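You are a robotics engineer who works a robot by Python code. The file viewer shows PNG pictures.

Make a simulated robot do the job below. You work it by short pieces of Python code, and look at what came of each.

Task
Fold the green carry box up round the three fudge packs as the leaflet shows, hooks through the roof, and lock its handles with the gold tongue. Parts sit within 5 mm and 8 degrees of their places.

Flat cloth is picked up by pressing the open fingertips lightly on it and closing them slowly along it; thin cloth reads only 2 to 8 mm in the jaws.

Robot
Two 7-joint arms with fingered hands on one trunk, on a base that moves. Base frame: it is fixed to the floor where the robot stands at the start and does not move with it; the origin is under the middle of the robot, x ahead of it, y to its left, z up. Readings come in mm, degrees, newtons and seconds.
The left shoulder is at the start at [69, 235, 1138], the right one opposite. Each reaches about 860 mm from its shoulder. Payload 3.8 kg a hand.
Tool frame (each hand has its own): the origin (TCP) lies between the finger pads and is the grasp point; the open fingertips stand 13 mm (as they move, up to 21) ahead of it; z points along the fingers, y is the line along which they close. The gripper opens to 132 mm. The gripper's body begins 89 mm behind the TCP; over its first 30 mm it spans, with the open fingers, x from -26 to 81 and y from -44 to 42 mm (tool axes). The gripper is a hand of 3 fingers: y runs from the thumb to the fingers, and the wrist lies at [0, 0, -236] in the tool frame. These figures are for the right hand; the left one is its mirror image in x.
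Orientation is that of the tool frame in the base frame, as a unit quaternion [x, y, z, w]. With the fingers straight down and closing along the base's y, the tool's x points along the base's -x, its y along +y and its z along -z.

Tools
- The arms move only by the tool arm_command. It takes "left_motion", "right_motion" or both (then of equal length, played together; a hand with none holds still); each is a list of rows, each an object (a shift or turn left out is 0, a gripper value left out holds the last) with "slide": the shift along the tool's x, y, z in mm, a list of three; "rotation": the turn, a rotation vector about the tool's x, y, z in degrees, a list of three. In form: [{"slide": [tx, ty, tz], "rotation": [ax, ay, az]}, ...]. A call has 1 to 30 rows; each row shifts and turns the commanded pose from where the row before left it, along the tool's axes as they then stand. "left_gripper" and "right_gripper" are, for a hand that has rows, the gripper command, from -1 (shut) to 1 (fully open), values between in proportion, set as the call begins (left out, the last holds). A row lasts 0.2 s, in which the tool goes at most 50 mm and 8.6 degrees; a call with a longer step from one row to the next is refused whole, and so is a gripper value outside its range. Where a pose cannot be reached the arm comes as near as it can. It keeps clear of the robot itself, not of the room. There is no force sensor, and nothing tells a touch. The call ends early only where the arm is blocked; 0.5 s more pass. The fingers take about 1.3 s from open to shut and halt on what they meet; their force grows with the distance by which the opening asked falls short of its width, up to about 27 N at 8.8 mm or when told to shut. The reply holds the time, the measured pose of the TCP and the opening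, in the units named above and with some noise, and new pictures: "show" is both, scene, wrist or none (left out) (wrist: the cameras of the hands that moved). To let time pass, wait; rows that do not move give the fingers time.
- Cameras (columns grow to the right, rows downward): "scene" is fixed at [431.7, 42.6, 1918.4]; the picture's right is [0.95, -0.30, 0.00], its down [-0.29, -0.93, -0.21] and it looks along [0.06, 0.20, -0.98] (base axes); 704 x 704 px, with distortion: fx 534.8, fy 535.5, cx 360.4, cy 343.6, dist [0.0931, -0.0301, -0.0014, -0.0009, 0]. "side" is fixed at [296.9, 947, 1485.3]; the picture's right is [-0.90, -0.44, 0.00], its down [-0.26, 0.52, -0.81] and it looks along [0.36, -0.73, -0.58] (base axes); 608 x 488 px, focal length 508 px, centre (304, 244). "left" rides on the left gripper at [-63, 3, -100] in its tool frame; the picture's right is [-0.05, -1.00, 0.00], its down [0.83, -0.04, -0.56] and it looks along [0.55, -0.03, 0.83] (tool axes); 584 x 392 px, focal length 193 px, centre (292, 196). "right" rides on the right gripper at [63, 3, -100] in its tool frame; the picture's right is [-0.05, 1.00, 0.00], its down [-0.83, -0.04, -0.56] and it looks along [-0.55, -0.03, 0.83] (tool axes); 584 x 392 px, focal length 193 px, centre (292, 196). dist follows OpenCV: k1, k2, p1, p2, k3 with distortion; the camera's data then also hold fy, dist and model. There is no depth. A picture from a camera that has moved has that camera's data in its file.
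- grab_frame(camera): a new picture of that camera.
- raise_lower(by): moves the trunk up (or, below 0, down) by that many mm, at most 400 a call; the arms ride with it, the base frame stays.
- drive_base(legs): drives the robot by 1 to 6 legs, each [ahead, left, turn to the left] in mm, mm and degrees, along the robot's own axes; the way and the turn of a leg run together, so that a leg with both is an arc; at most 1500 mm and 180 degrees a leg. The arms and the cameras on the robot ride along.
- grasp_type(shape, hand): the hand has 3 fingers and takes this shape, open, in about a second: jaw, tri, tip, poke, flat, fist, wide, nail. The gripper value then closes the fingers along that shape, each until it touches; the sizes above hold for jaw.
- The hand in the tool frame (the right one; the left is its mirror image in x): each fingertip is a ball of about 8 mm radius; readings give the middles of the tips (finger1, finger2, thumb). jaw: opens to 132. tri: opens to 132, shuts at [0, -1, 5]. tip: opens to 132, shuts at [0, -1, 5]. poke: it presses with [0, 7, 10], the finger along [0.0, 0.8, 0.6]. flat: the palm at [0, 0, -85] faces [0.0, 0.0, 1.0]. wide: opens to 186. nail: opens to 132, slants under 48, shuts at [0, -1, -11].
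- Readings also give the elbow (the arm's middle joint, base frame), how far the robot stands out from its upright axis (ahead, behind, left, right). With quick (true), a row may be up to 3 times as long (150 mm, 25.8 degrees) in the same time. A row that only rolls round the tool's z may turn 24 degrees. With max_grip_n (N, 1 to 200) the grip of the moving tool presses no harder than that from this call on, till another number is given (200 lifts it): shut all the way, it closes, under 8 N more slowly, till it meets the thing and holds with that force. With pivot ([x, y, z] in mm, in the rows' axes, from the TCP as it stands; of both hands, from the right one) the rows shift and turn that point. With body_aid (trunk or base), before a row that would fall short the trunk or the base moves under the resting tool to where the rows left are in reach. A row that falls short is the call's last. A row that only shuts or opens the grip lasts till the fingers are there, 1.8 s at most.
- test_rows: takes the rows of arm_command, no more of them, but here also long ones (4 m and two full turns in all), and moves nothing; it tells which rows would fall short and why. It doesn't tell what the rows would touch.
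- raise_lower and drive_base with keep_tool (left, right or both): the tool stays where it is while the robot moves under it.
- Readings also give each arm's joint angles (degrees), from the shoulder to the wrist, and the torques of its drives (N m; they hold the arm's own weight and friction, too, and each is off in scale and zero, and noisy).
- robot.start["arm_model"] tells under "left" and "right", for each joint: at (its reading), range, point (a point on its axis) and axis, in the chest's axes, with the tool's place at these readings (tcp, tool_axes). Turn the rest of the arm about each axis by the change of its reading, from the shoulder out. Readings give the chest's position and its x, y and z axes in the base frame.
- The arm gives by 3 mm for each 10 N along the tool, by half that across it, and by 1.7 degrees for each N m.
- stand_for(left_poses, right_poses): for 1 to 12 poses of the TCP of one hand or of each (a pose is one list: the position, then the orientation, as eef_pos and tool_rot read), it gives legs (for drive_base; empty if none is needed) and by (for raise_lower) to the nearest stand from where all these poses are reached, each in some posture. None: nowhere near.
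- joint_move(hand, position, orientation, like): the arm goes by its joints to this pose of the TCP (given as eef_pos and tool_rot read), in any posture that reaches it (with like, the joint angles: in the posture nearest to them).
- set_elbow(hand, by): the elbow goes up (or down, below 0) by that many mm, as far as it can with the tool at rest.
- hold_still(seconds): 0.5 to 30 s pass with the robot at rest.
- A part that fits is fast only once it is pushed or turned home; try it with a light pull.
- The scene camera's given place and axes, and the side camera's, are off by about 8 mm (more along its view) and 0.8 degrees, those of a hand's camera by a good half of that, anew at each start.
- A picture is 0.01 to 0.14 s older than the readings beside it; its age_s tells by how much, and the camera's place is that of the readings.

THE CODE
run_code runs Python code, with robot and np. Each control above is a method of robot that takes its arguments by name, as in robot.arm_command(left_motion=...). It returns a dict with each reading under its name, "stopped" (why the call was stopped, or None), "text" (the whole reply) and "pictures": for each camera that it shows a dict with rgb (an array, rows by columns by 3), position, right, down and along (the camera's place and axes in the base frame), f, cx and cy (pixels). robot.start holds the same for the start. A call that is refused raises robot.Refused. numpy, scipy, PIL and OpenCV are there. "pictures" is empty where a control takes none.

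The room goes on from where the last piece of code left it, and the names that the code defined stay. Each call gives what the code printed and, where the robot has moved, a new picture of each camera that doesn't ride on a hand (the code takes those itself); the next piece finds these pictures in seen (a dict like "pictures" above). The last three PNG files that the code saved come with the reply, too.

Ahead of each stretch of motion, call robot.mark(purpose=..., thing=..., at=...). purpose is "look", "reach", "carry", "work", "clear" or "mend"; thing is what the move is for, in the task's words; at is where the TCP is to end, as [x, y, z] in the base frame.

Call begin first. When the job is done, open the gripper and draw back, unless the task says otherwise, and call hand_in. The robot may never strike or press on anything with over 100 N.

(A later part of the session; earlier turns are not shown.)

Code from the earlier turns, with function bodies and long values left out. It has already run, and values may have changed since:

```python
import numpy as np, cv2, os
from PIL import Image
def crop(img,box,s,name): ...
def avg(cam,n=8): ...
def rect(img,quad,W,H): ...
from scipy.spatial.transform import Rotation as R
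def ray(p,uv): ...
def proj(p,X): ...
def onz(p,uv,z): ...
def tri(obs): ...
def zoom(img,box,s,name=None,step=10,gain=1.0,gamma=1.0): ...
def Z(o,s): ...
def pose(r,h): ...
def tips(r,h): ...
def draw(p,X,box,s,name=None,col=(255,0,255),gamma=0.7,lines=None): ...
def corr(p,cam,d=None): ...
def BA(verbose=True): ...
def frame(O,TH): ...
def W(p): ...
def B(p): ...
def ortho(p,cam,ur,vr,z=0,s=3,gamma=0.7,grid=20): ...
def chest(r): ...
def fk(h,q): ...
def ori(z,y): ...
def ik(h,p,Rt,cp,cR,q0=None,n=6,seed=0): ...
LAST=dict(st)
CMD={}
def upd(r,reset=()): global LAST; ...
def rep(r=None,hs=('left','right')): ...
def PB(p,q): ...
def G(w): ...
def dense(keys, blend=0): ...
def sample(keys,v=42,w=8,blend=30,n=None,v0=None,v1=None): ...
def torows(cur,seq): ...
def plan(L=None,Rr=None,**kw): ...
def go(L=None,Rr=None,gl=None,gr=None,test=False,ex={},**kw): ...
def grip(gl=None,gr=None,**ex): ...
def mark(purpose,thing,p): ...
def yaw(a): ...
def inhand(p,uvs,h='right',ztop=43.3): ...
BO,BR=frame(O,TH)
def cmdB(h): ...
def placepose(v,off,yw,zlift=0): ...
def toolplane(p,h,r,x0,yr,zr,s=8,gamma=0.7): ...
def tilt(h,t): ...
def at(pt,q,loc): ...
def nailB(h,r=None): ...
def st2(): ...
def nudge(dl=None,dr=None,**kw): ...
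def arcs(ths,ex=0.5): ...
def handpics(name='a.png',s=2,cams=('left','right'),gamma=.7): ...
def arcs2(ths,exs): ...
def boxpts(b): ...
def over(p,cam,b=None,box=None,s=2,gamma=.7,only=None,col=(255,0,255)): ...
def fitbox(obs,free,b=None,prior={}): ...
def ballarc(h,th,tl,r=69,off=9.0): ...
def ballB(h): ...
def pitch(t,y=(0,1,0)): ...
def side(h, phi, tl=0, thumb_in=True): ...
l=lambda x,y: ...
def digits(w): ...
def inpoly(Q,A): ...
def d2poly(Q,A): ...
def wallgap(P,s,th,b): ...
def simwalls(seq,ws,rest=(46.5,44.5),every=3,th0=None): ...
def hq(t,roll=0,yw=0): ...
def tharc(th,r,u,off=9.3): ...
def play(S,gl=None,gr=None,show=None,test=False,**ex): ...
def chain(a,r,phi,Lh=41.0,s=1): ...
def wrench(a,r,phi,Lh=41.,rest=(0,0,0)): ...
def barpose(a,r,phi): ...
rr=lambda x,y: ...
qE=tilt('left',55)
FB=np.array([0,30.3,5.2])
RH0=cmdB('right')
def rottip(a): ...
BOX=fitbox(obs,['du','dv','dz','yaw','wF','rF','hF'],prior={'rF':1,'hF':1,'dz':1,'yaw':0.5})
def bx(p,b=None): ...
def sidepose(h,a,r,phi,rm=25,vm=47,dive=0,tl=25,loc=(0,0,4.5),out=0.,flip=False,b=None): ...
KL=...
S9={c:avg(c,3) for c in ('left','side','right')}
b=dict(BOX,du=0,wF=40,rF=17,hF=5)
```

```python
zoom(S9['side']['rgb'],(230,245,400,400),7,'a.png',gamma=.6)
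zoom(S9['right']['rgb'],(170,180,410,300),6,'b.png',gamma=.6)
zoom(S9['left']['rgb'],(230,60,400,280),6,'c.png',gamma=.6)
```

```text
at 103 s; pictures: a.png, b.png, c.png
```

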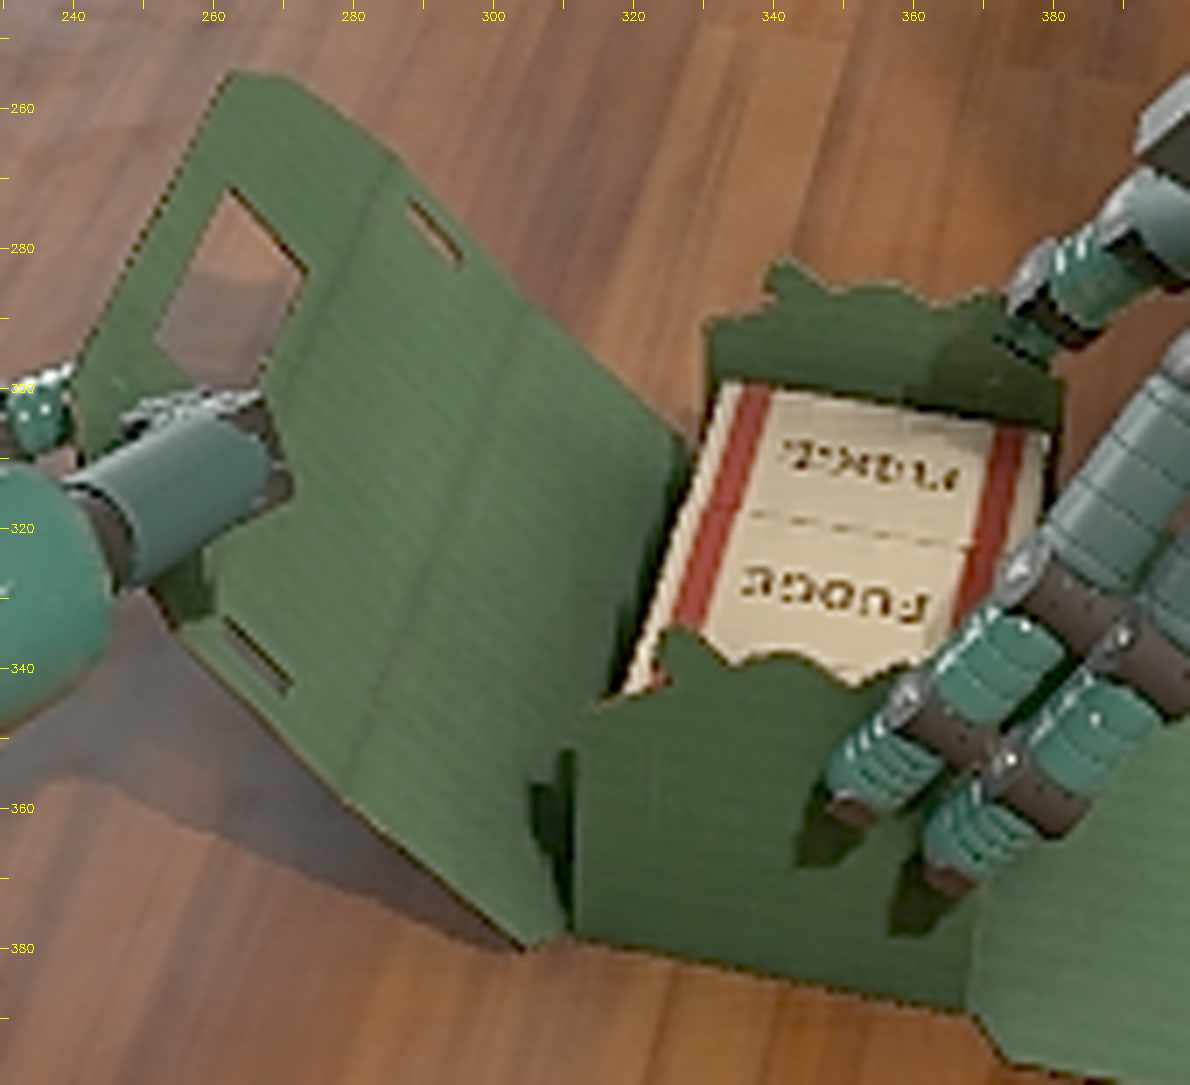

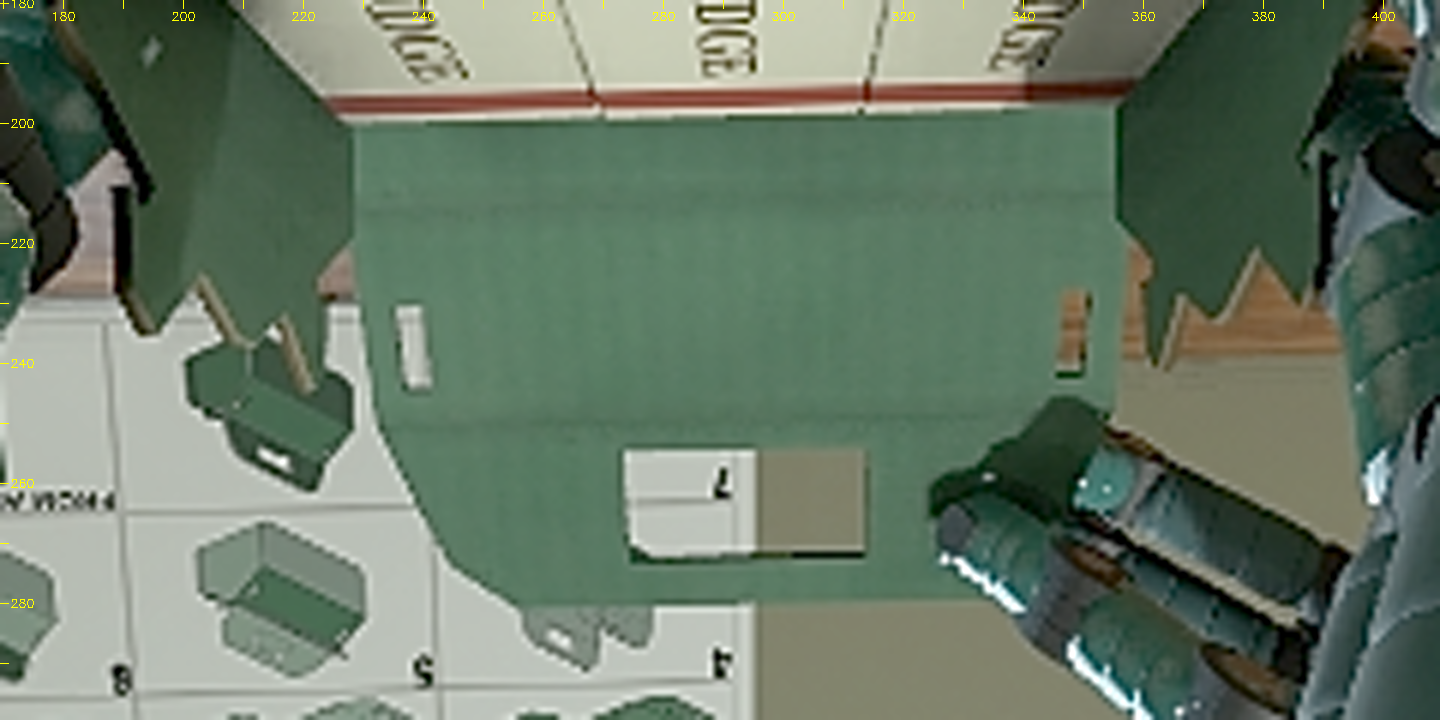

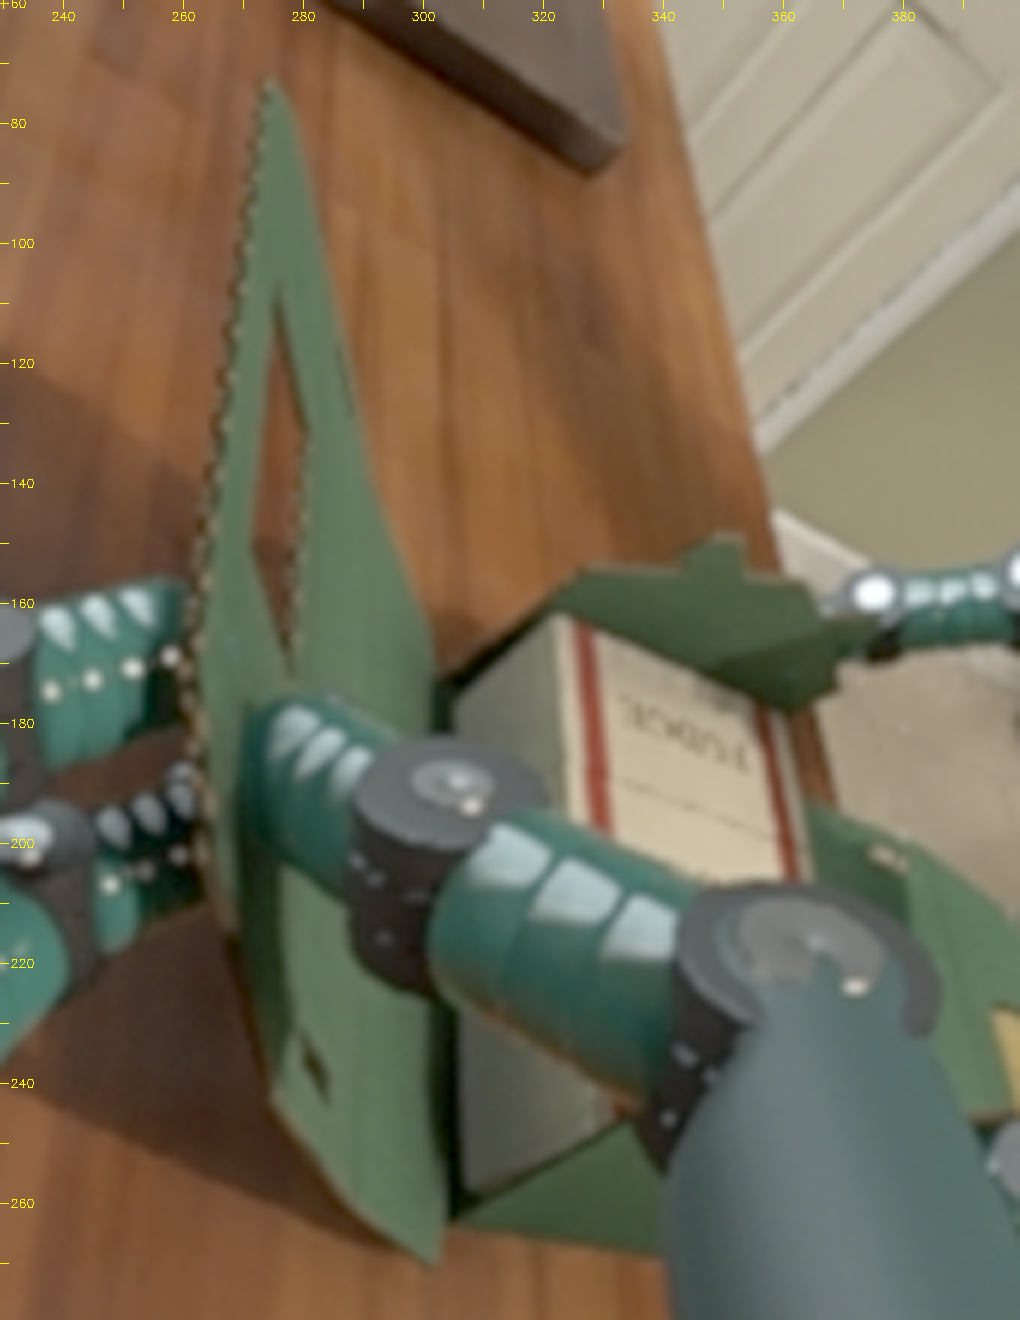

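```python
a=Z((230,245),7); b_=Z((170,180),6); c=Z((230,60),6)
obs=[('side',S9['side'],k,i,a(*uv)) for k,i,uv in [('hF',3,(229,73)),('hF',5,(394,152)),('oF',2,(232,185)),('oF',3,(309,271)),('oF',1,(153,339)),('hF',0,(176,629)),('wF',1,(524,950)),('wF',2,(343,799)),('eR',1,(704,323)),('eL',1,(586,711)),('floor',1,(969,1016))]]
obs+=[('right',S9['right'],k,i,b_(*uv)) for k,i,uv in [('oF',3,(623,451)),('oF',0,(865,448)),('oF',2,(631,561)),('oF',1,(866,556)),('hF',3,(521,606)),('hF',5,(381,428)),('sFR',1,(397,307)),('sFL',1,(1091,288)),('sFL',2,(1083,376)),('eR',6,(311,391)),('eL',6,(1163,368)),('eL',1,(1116,220)),('eR',1,(355,238))]]
obs+=[('left',S9['left'],k,i,c(*uv)) for k,i,uv in [('hF',3,(268,80)),('hF',0,(272,1100)),('wF',1,(433,1266)),('oF',1,(250,550)),('oF',2,(278,285)),('eR',1,(584,567))]]
BOX=fitbox(obs,['du','dv','dz','yaw','wF','rF','hF','eL','eR'],dict(BOX,du=0,wF=40,rF=17,hF=-5))
def handleframe(n,a,r,phi,b=None):
    b=b or BOX; s=1 if n=='F' else -1; H2=chain(a,r,phi)[2]
    return bx([s*H2[0],0,H2[1]],b),R.from_euler('z',b['yaw'],degrees=True)*R.from_euler('y',-s*phi,degrees=True)
def setrel(h,n,b=None):
    b=b or BOX; p,q=handleframe(n,b['w'+n],b['r'+n],b['w'+n]+b['r'+n]+b['h'+n],b); tp,tq=pose(LAST,h)
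    return q.inv().apply(B(tp)-p),q.inv()*BR.inv()*tq
REL={'left':setrel('left','F')}
print(REL['left'][0],REL['left'][1].as_matrix().round(2).tolist())
def held(h,n,a,r,phi,b=None):
    p,q=handleframe(n,a,r,phi,b); return p+q.apply(REL[h][0]),q*REL[h][1]
def caps(F1,F2,Tm):
    out=[]
    for x,C in ((12,F1),(-12,F2),(0,Tm)):
        C=np.array(C,float)
        for i in range(3):
            for t in np.linspace(0,1,9): y,z=C[i]*(1-t)+C[i+1]*t; out.append((x,y,z))
    return np.array(out)
LD=caps([(28,-95),(47,-45),(30,-15),(16,4.4)],[(28,-95),(48,-45),(33,-15),(20,3.7)],[(-28,-95),(-36,-42),(-13,-16),(4,-1)])
RD=digits(137)[0]; rp,rq=cmdB('right'); RP=rp+rq.apply(RD)
for k in [(60,22,65),(80,25,75),(87,35,80),(87,45,80),(87,55,80),(90,60,85),(90,60,75),(90,60,65),(90,60,55)]:
    p,q=held('left','F',*k); P=p+q.apply(LD)
    o=boxpts(dict(BOX,eL=90,eR=90)); hk=o['eL'][4:8]
    print(k,p,'hands',(np.linalg.norm(P[:,None]-RP,axis=2).min()-19).round(1),'hook',(np.linalg.norm(P[:,None]-hk,axis=2).min()-9).round(1),'wrist',p+q.apply([0,0,-236]))
```

```text
{'du': 0.2, 'dv': 4.9, 'dz': -3.0, 'yaw': -1.0, 'wF': 44.5, 'rF': 4.3, 'hF': 3.2, 'eL': 98.0, 'eR': 97.5} res [-0.1  1.2 -0.3  1.3 -0.8  1.  -0.7  1.2 -0.8  1.2 -0.2  1.9 -0.4  0.9 -0.   0.6  0.1  0.8 -0.7  1.1  0.7  1.6  0.4 -0.   0.2 -0.4  0.2 -0.8 -0.  -0.7 -0.2
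 -0.5  0.1 -0.8  6.3 13.6 -6.  14.5 -0.3 -0.3  0.3 -0.7 -0.6 -0.1  0.5  0.2 -0.4  0.3  1.  -1.4  2.1 -1.4  0.5 -1.1  0.4 -1.   0.2 -3.5  1.6 -1.3]
[24.6 49.5 11.3] [[-0.89, 0.18, -0.41], [0.42, 0.0, -0.91], [-0.16, -0.98, -0.07]]
(60, 22, 65) [ 81.   53.1 125.8] hands 91.9 hook 62.0 wrist [109.8 266.8 221.6]
(80, 25, 75) [ 36.7  53.8 131.4] hands 56.7 hook 39.5 wrist [ 48.5 267.9 230.1]
(87, 35, 80) [ 13.6  54.2 125.9] hands 34.8 hook 27.1 wrist [ 16.7 268.4 224.9]
(87, 45, 80) [  6.6  54.3 120.6] hands 26.8 hook 21.7 wrist [  9.7 268.5 219.6]
(87, 55, 80) [  0.7  54.4 114.2] hands 18.6 hook 15.8 wrist [  3.8 268.6 213.3]
(90, 60, 85) [ -8.7  54.6 107.8] hands 6.8 hook 13.0 wrist [-14.2 268.9 206.5]
(90, 60, 75) [ -4.1  54.5 109. ] hands 13.7 hook 9.3 wrist [  7.7 268.5 207.7]
(90, 60, 65) [  0.6  54.4 109.4] hands 20.6 hook 5.5 wrist [ 29.4 268.2 205.2]
(90, 60, 55) [  5.3  54.3 109. ] hands 26.9 hook 2.0 wrist [ 50.3 267.8 198.9]
at 103 s; pictures: none, as the robot has not moved
```

```python
def cerr(h): return B(pose(LAST,h)[0])-B(CMD[h][0])
ks=[(52,7,56),(61,11,60),(70,16,64),(78,23,67),(84,31,68),(86,38,68)]
KL=[held('left','F',*k) for k in ks]
KL=[(p-[0,0,1.0],q) for p,q in KL]
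mark('work','far roof of the carry box',held('left','F',90,60,65)[0])
go(KL,None,test=True,v=13,w=5,blend=10,v0=6,v1=5)
go(KL,None,v=13,w=5,blend=10,v0=6,v1=5)
print(LAST['left_fingertips'],LAST['right_fingertips'])
BOX.update(wF=86,rF=38,hF=-56)
def look(b=None,rb=(150,140,430,330),lb=(200,60,460,300),sb=(260,230,420,400)):
    S={c:avg(c,3) for c in ('left','side','right')}
    Image.fromarray(over(S['right'],'right',b,box=rb,s=5,gamma=.6)).save('a.png')
    Image.fromarray(over(S['left'],'left',b,box=lb,s=4.5,gamma=.6)).save('b.png')
    Image.fromarray(over(S['side'],'side',b,box=sb,s=6,gamma=.6)).save('c.png')
    return S
S9=look()
```

```text
10 rows; every row is in reach
left fingertips at the last pose, as now bent (base frame): [[508.0, 486.0, 1035.0], [498.0, 494.0, 1014.0], [489.0, 491.0, 1030.0]]
t 105.1 stopped None
left: B[ 15.9  55.  129.6] z[-0.1, -0.91, -0.41] y[0.98, -0.02, -0.2] w 6.5 J [  61.2   60.3  -21.8  103.5  -55.5   69.5 -129.3] err [-2.9  0.9  4.9] 0.7
[[-11.6, 18.1, 4.1], [11.7, 17.1, 3.8], [-0.1, 4.7, 0.6]] [[12.5, 73.5, 5.0], [-12.3, 71.9, 5.7], [-0.2, -63.4, 4.7]]
at 105 s; pictures: scene, side, a.png, b.png, c.png
```

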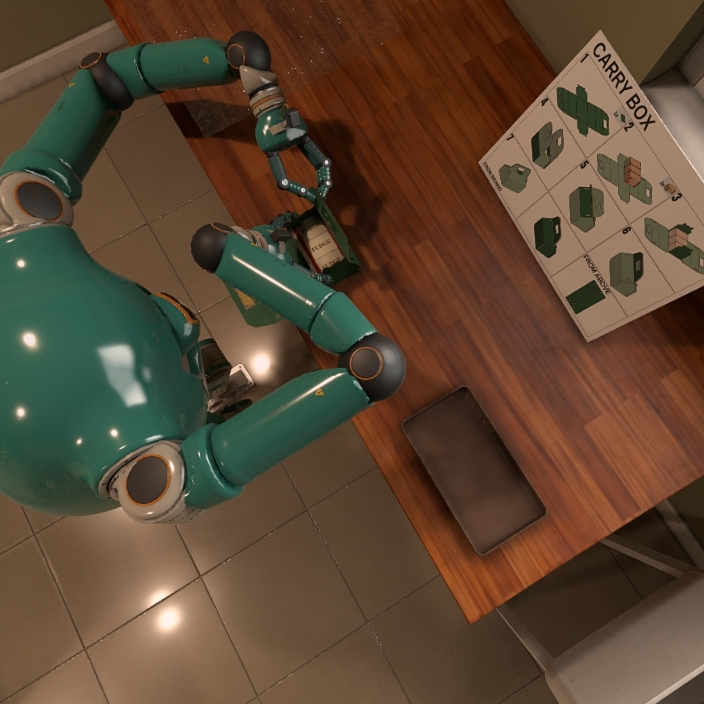

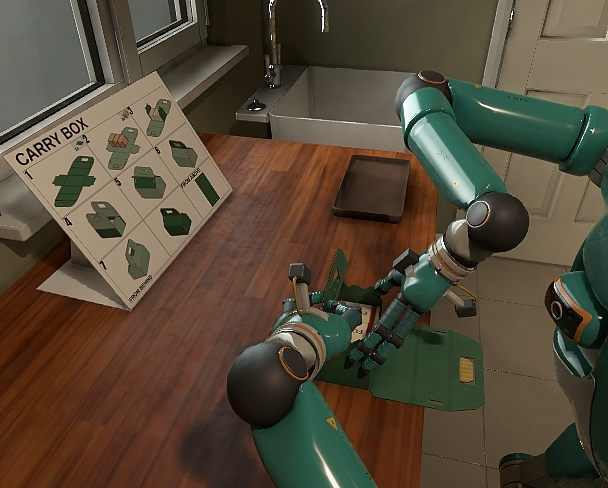

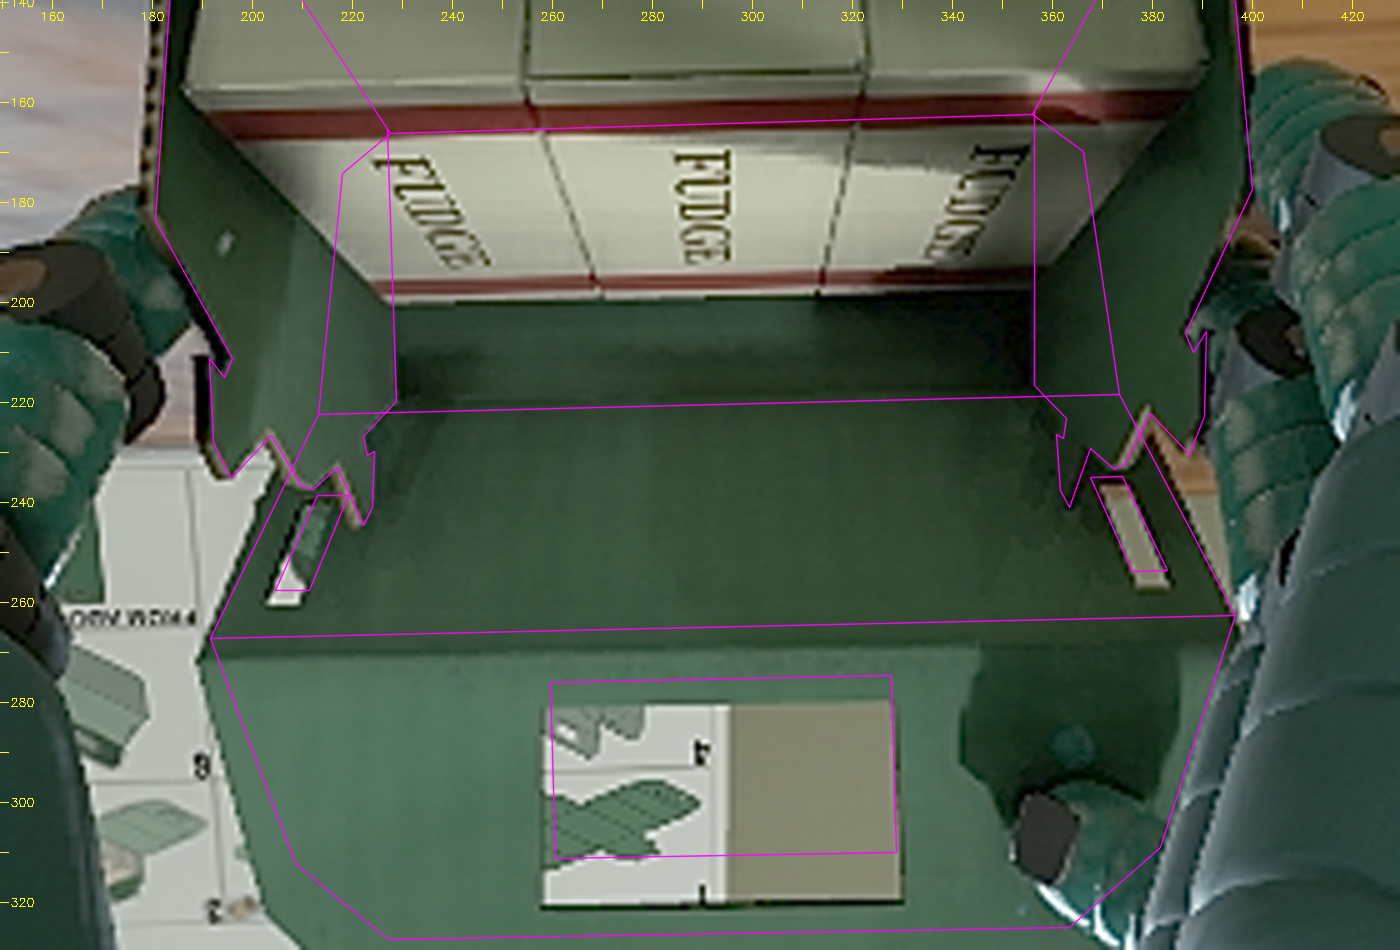

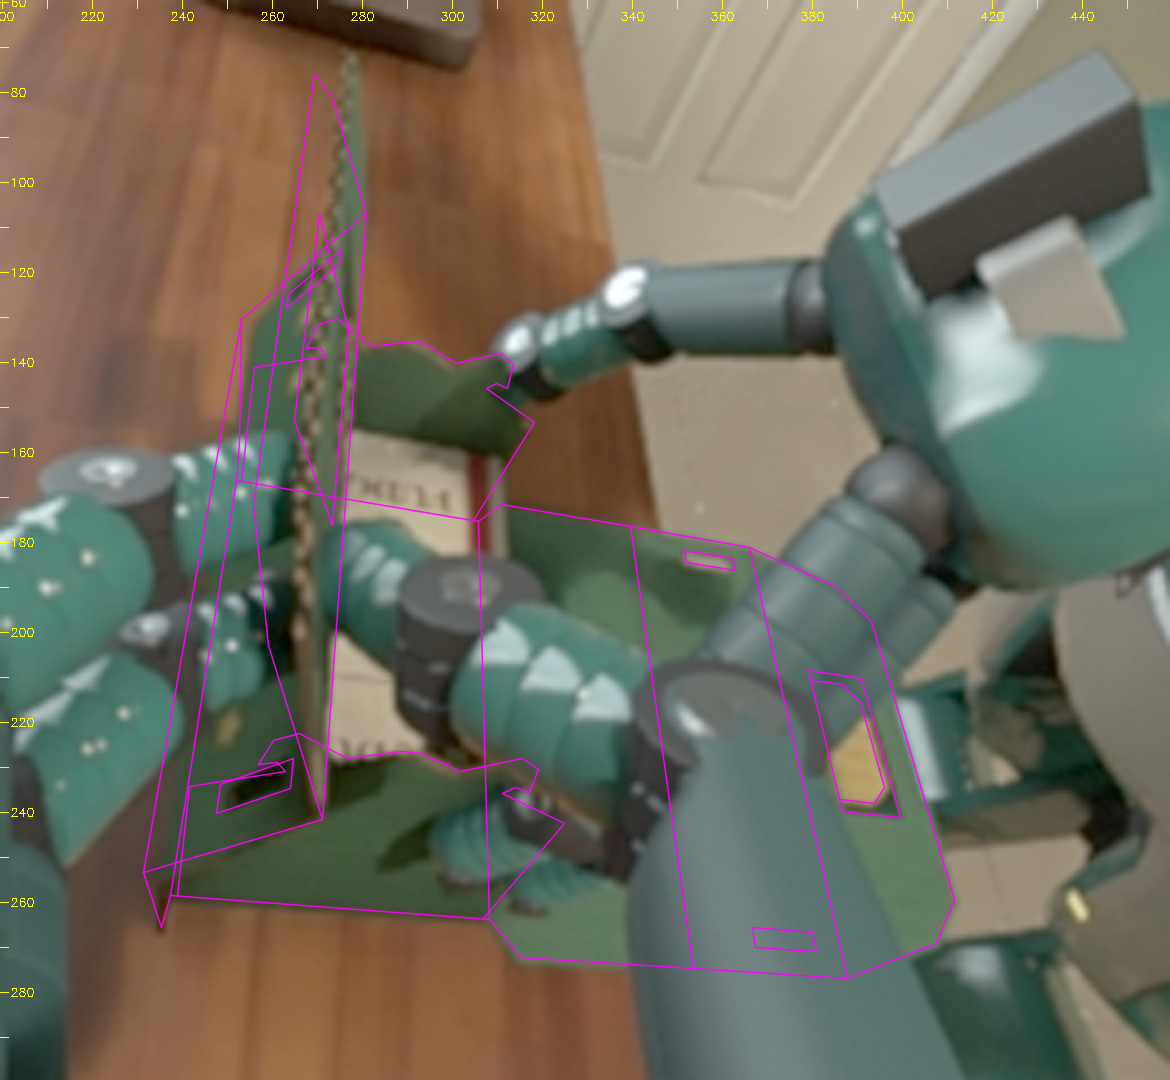

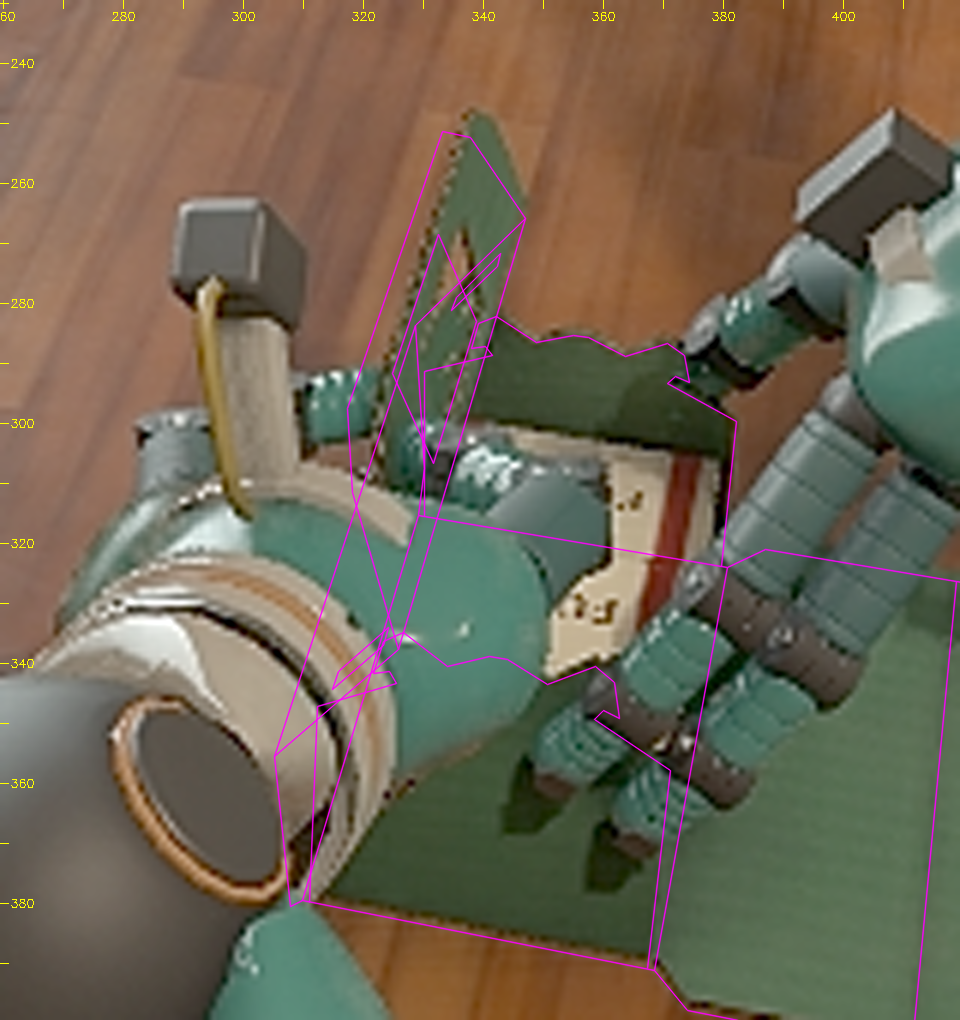

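```python
b_=Z((150,140),5); c=Z((200,60),4.5)
obs=[('right',S9['right'],k,i,b_(*uv)) for k,i,uv in [('oF',3,(543,705)),('oF',0,(893,700)),('oF',2,(541,910)),('oF',1,(904,905)),('hF',5,(196,660)),('sFR',1,(300,606)),('sFR',2,(266,606)),('sFL',1,(1136,590)),('sFL',2,(1170,588)),('sFL',0,(1096,485)),('eR',6,(360,526)),('eL',6,(1070,505)),('eR',11,(225,478)),('eL',11,(1190,455)),('eR',16,(147,220)),('eL',16,(1254,190))]]
rr=lambda x,y:(x/2.2,(y-862.4)/2.2)
obs+=[('right',S9['right'],'floor',0,rr(399,1086)),('right',S9['right'],'floor',1,rr(862,1059))]
BR_=fitbox(obs,['du','dv','dz','yaw','wF','rF','hF','eL','eR'],dict(BOX,wF=88,rF=33,hF=-45))
print(LAST['left_joint torques'],LAST['right_joint torques'])
print(BR_['wF']+BR_['rF'],BR_['wF']+BR_['rF']+BR_['hF'])
print(setrel('left','F',BR_)[0],REL['left'][0])
Image.fromarray(over(S9['right'],'right',BR_,box=(150,80,430,330),s=4.5,gamma=.6)).save('a.png')
Image.fromarray(over(S9['left'],'left',BR_,box=(200,60,460,300),s=4.5,gamma=.6)).save('b.png')
```

```text
{'du': -1.2, 'dv': 3.7, 'dz': -2.6, 'yaw': -0.1, 'wF': 89.6, 'rF': 28.9, 'hF': -38.3, 'eL': 97.6, 'eR': 98.2} res [-0.6  0.7 -0.5  0.3 -0.6 -0.1 -0.3 -0.1  0.9 -0.2 -0.   0.1 -0.1  0.3 -0.  -0.5  0.4 -0.3  0.  -0.6  0.6 -0.1  0.5  0.7  0.1  0.2  0.1 -0.1 -0.8  0.1 -0.7
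 -1.3  0.4 -0.4  1.4  2. ]
[9.03, 8.49, 2.85, 1.0, -0.65, 0.72, 0.22] [15.35, 4.29, 7.2, -1.12, -0.16, -0.54, -0.1]
118.47654878941707 80.19978917544222
[27.2 51.4  7. ] [24.6 49.5 11.3]
at 105 s; pictures: a.png, b.png
```

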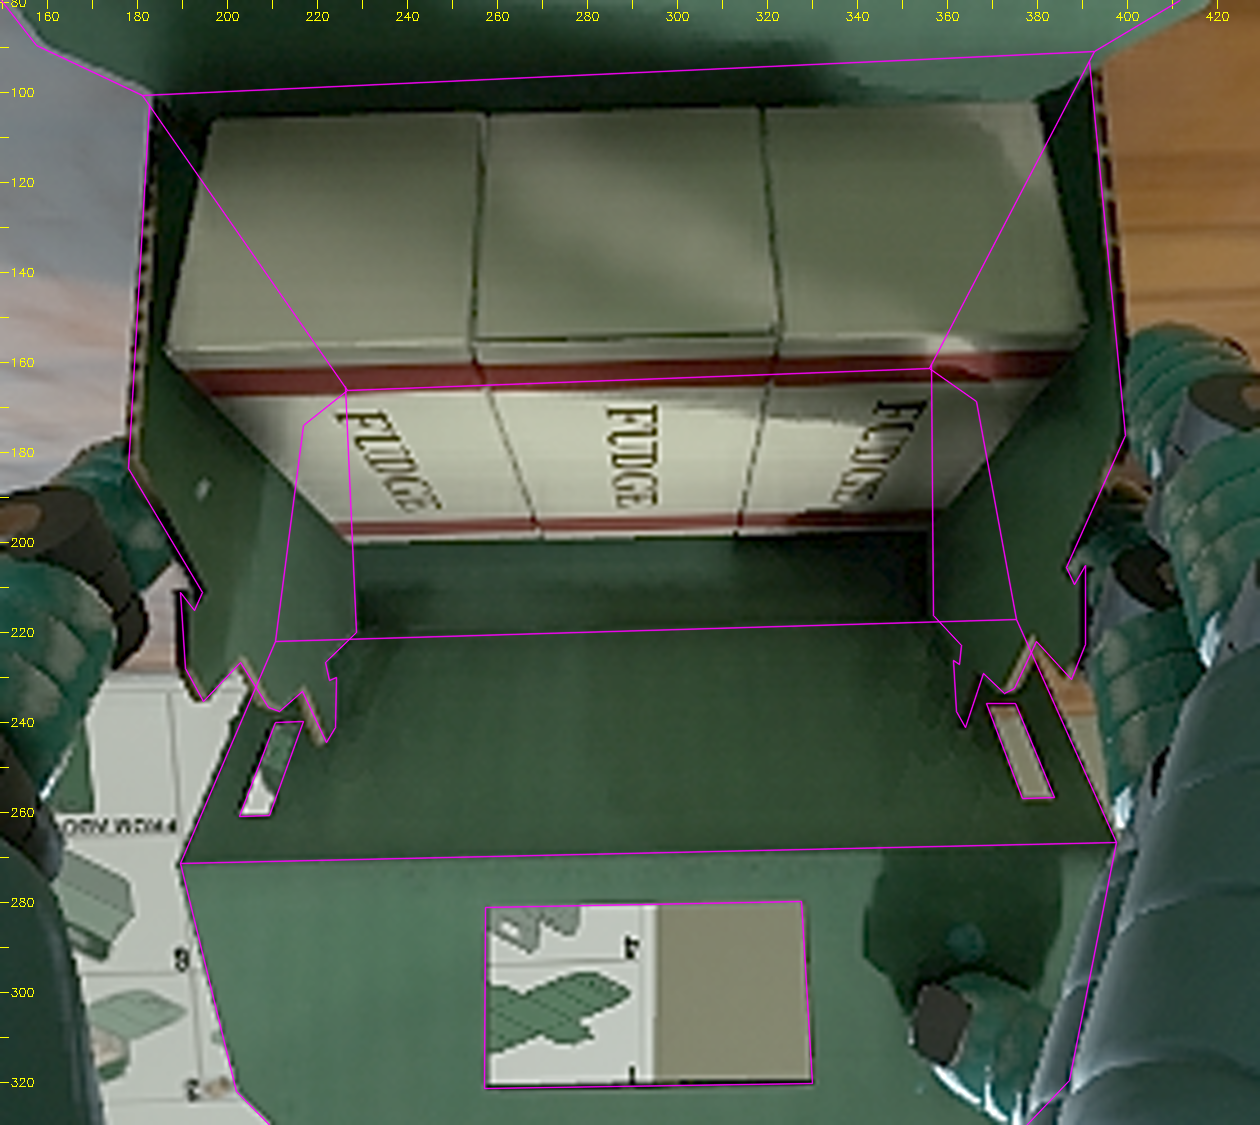

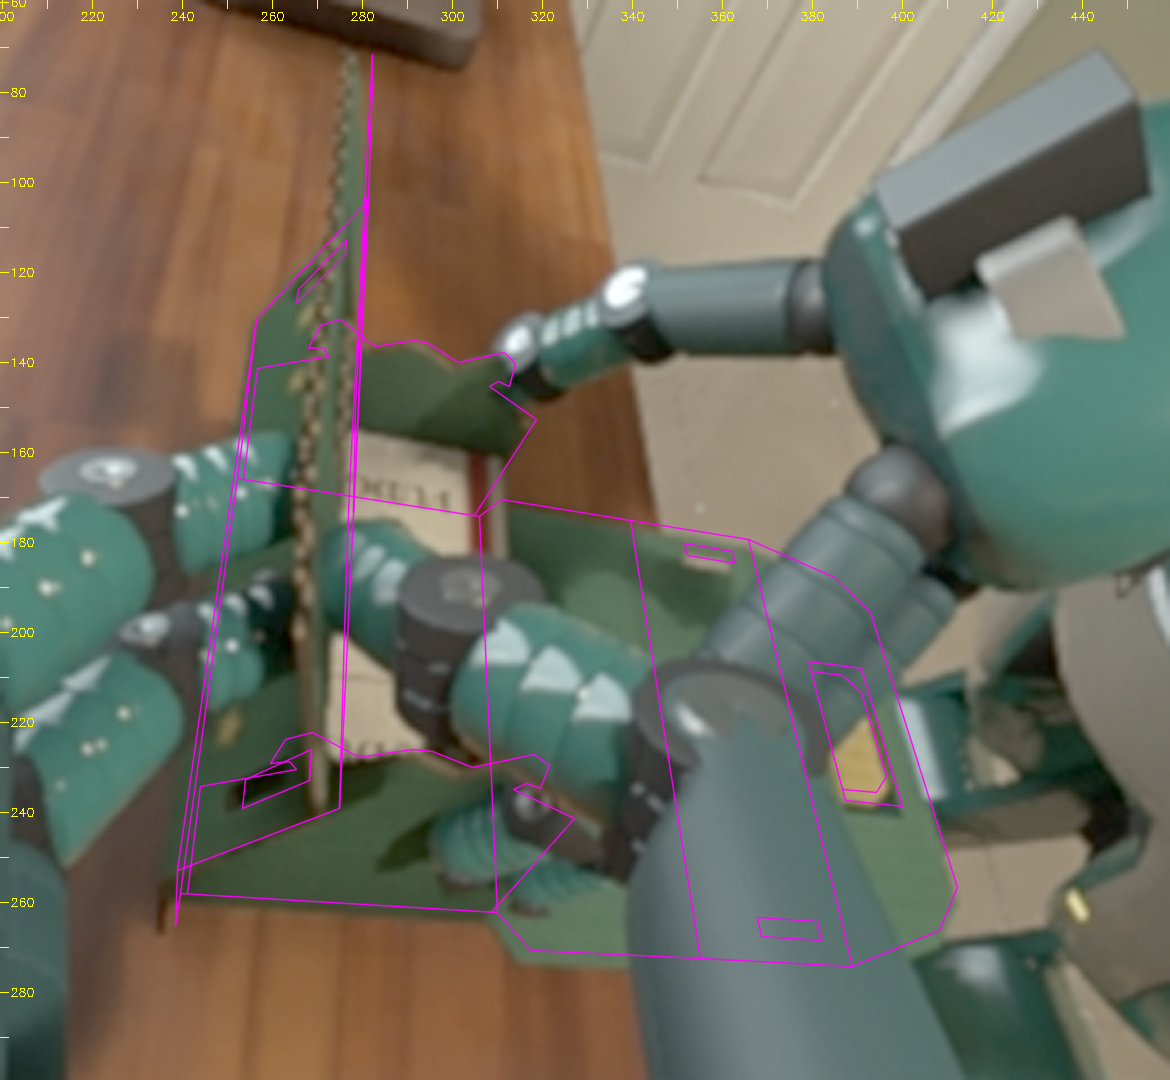

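```python
import inspect
print(BOX); print(BR_); print(REL)
rep()
look(BR_)
```

```text
{'du': 0.1945517226651282, 'dv': 4.87748593315184, 'dz': -2.967360814369107, 'yaw': -0.9523787282588421, 'eL': 98.02812558205594, 'eR': 97.46163553252556, 'wN': 0.0, 'rN': 0.0, 'hN': 0.0, 'wF': 86, 'rF': 38, 'hF': -56, 'tg': 0.0}
{'du': -1.24791065521332, 'dv': 3.6519148654657183, 'dz': -2.6435555817201393, 'yaw': -0.14713717777913227, 'eL': 97.57788643274985, 'eR': 98.24870490958735, 'wN': 0.0, 'rN': 0.0, 'hN': 0.0, 'wF': 89.61942618415985, 'rF': 28.85712260525722, 'hF': -38.276759613974846, 'tg': 0.0}
{'left': (array([24.6, 49.5, 11.3]), Rotation.from_matrix(array([[-0.9,  0.2, -0.4],
                            [ 0.4,  0. , -0.9],
                            [-0.2, -1. , -0.1]])))}
t 105.1 stopped None
left: B[ 15.9  55.  129.6] z[-0.1, -0.91, -0.41] y[0.98, -0.02, -0.2] w 6.5 J [  61.2   60.3  -21.8  103.5  -55.5   69.5 -129.3] err [-2.9  0.9  4.9] 0.7
right: B[-30.1   0.4  58.5] z[0.57, 0.0, -0.82] y[-0.0, 1.0, -0.0] w 124.0 J [116.8  32.9 -79.1 124.   64.8 -97.5  25.6] err [-0.6  0.9  1.5] 0.1
at 105 s; pictures: a.png, b.png, c.png
```

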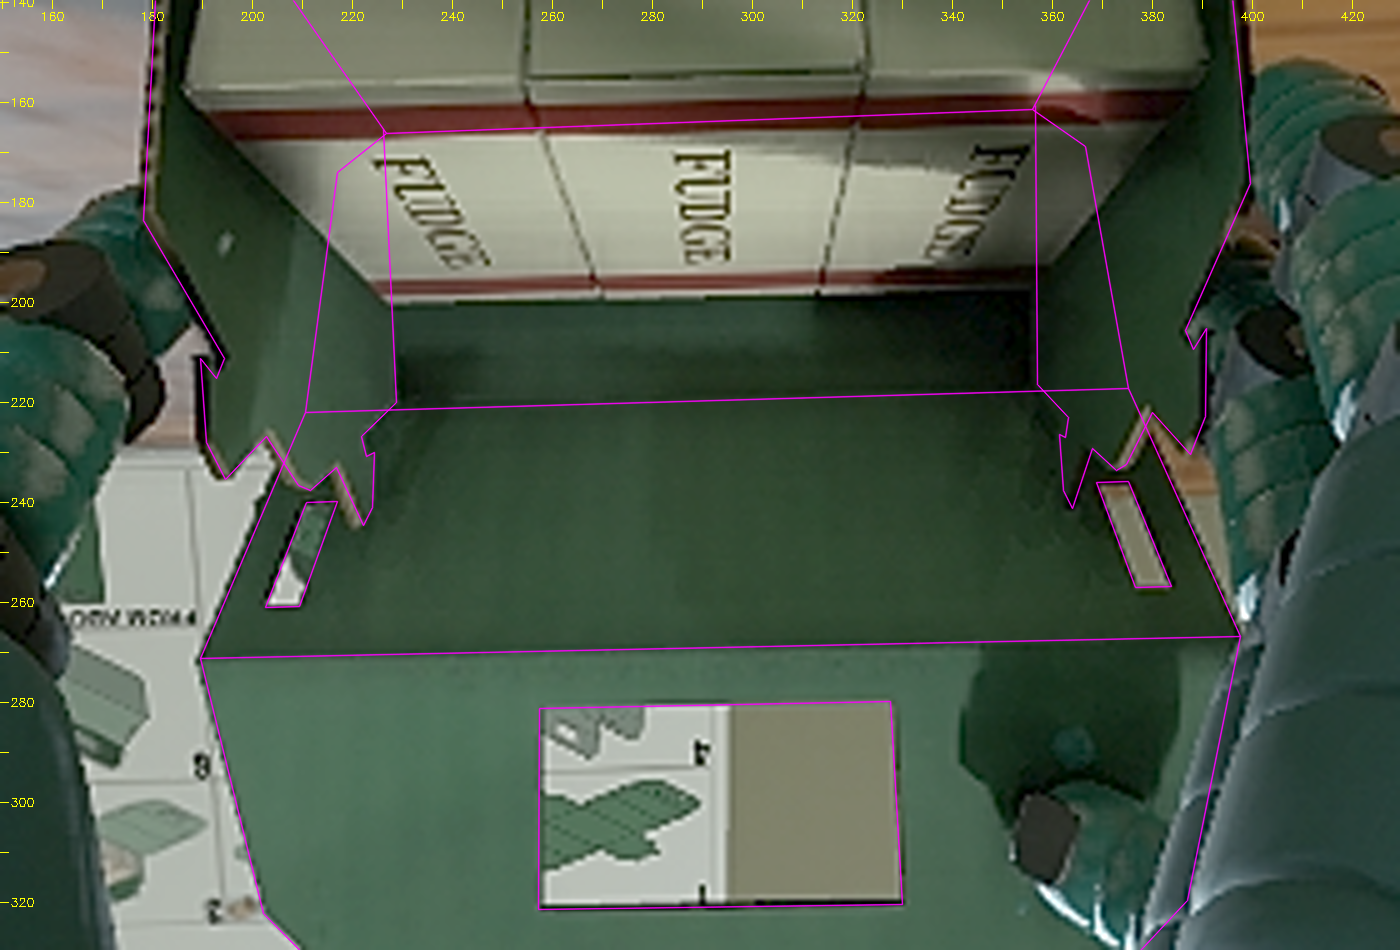

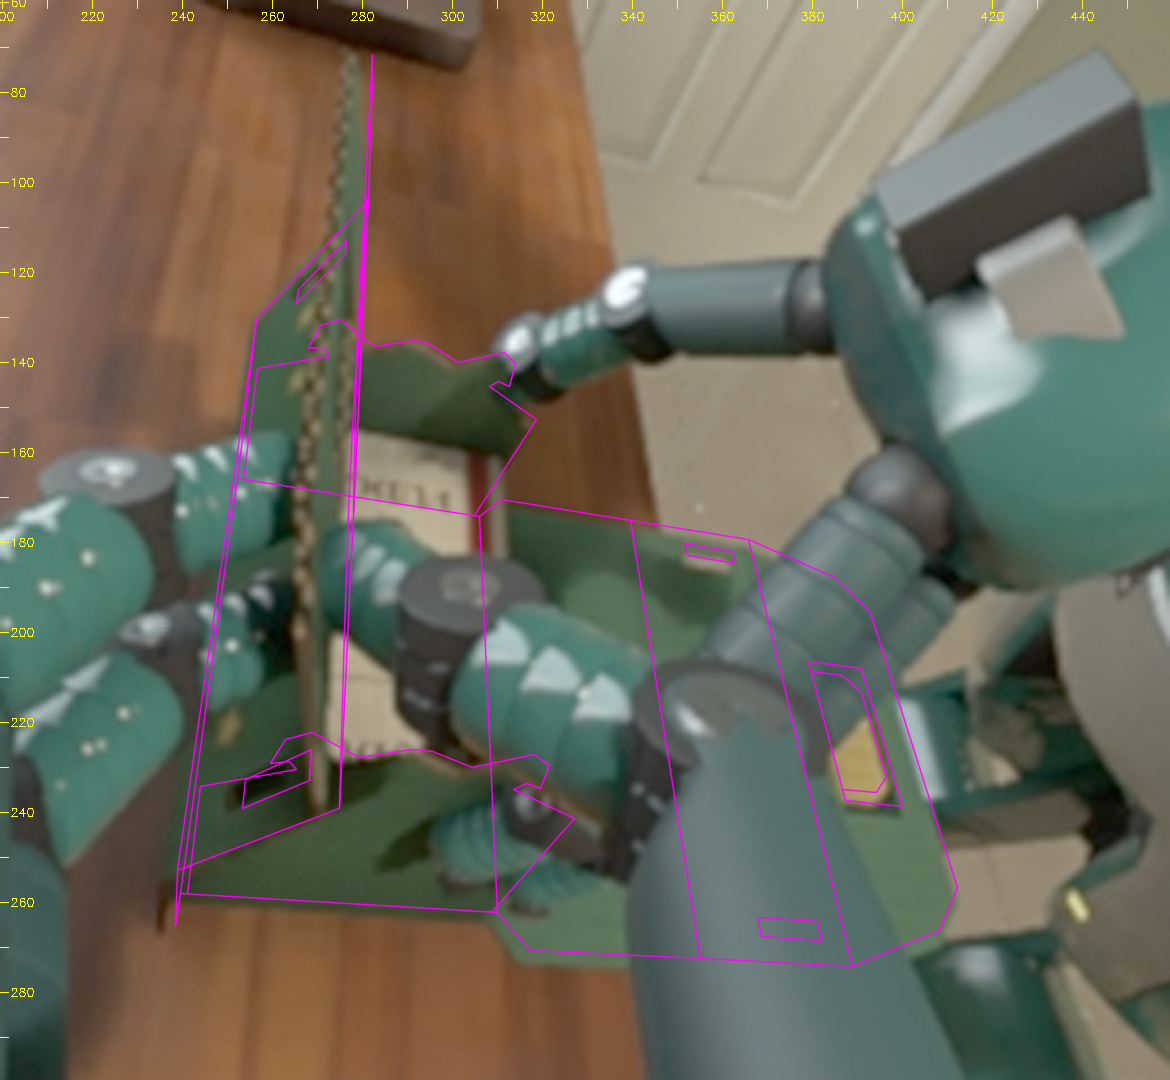

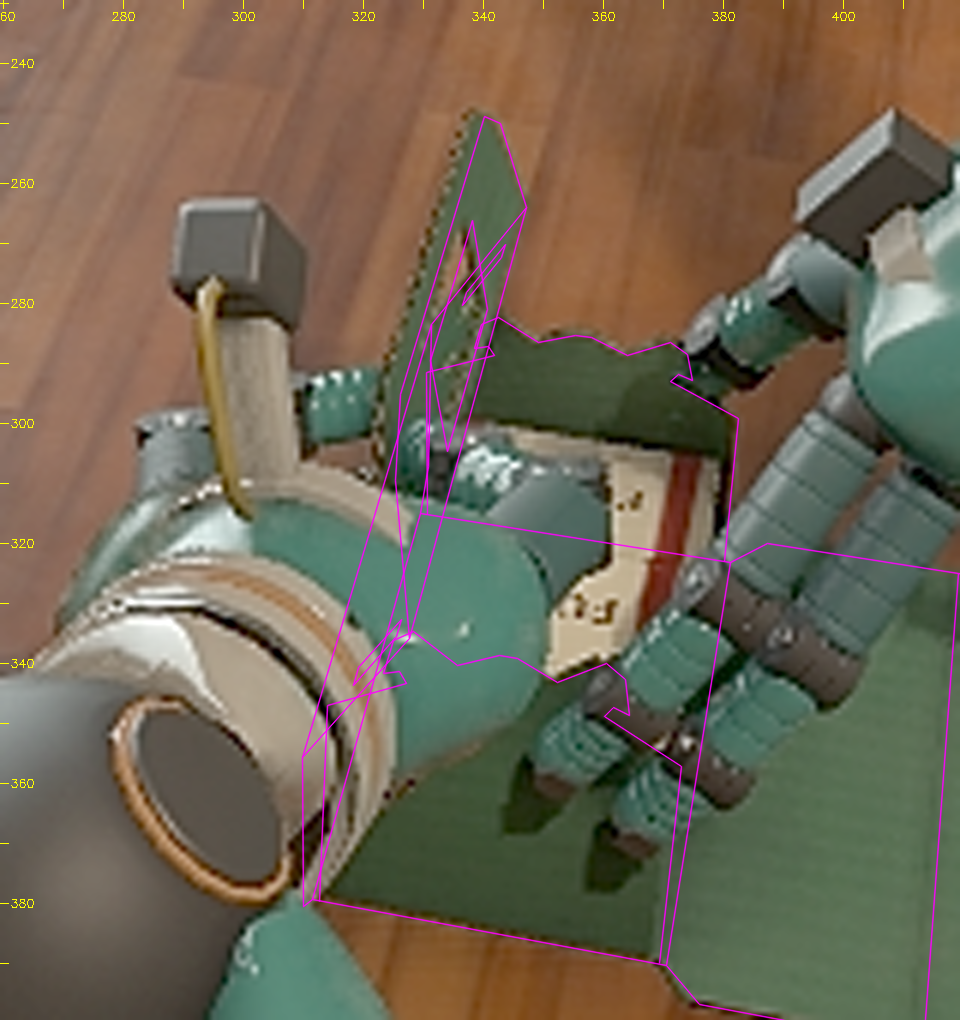

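```python
print(LAST['text'][:2500])
S={c:avg(c,2) for c in ('scene','side','right')}
Image.fromarray(S['scene']['rgb'].astype(np.uint8)).resize((1056,1056)).save('a.png')
Image.fromarray(S['side']['rgb'].astype(np.uint8)).resize((1216,976)).save('b.png')
Image.fromarray(S['right']['rgb'].astype(np.uint8)).resize((1168,784)).save('c.png')
```

```text
time_s: 105.1
left_eef_pos: [482.4, 490.2, 1033.7]
left_tool_rot: [0.483, 0.686, -0.402, 0.368]
left_gripper_width: 6.5
left_shape: jaw
left_fingertips: [[-11.6, 18.1, 4.1], [11.7, 17.1, 3.8], [-0.1, 4.7, 0.6]]
left_joint angles: [61.2, 60.3, -21.8, 103.5, -55.5, 69.5, -129.3]
left_joint torques: [9.03, 8.49, 2.85, 1.0, -0.65, 0.72, 0.22]
left_elbow: [199.5, 818.5, 1021.6]
right_eef_pos: [450.3, 426.4, 962.6]
right_tool_rot: [-0.112, 0.947, 0.035, 0.299]
right_gripper_width: 124.0
right_shape: wide
right_fingertips: [[12.5, 73.5, 5.0], [-12.3, 71.9, 5.7], [-0.2, -63.4, 4.7]]
right_joint angles: [116.8, 32.9, -79.1, 124.0, 64.8, -97.5, 25.6]
right_joint torques: [15.35, 4.29, 7.2, -1.12, -0.16, -0.54, -0.1]
right_elbow: [482.7, 145.0, 1193.5]
left joints allow a turn about the tool's z of: [50.0, -360.0]
trunk travel left (down, up): [-425.0, 57.0]
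robot x, y, heading: [47.7, 301.5, 13.0]
stands out: [543.0, 280.0, 550.0, 317.0]
chest position: [70.8, 303.6, 1127.2]
chest axes: [[0.9149, 0.2135, -0.3427], [-0.2272, 0.9738, 0.0], [0.3337, 0.0778, 0.9394]]
at 105 s; pictures: a.png, b.png, c.png
```

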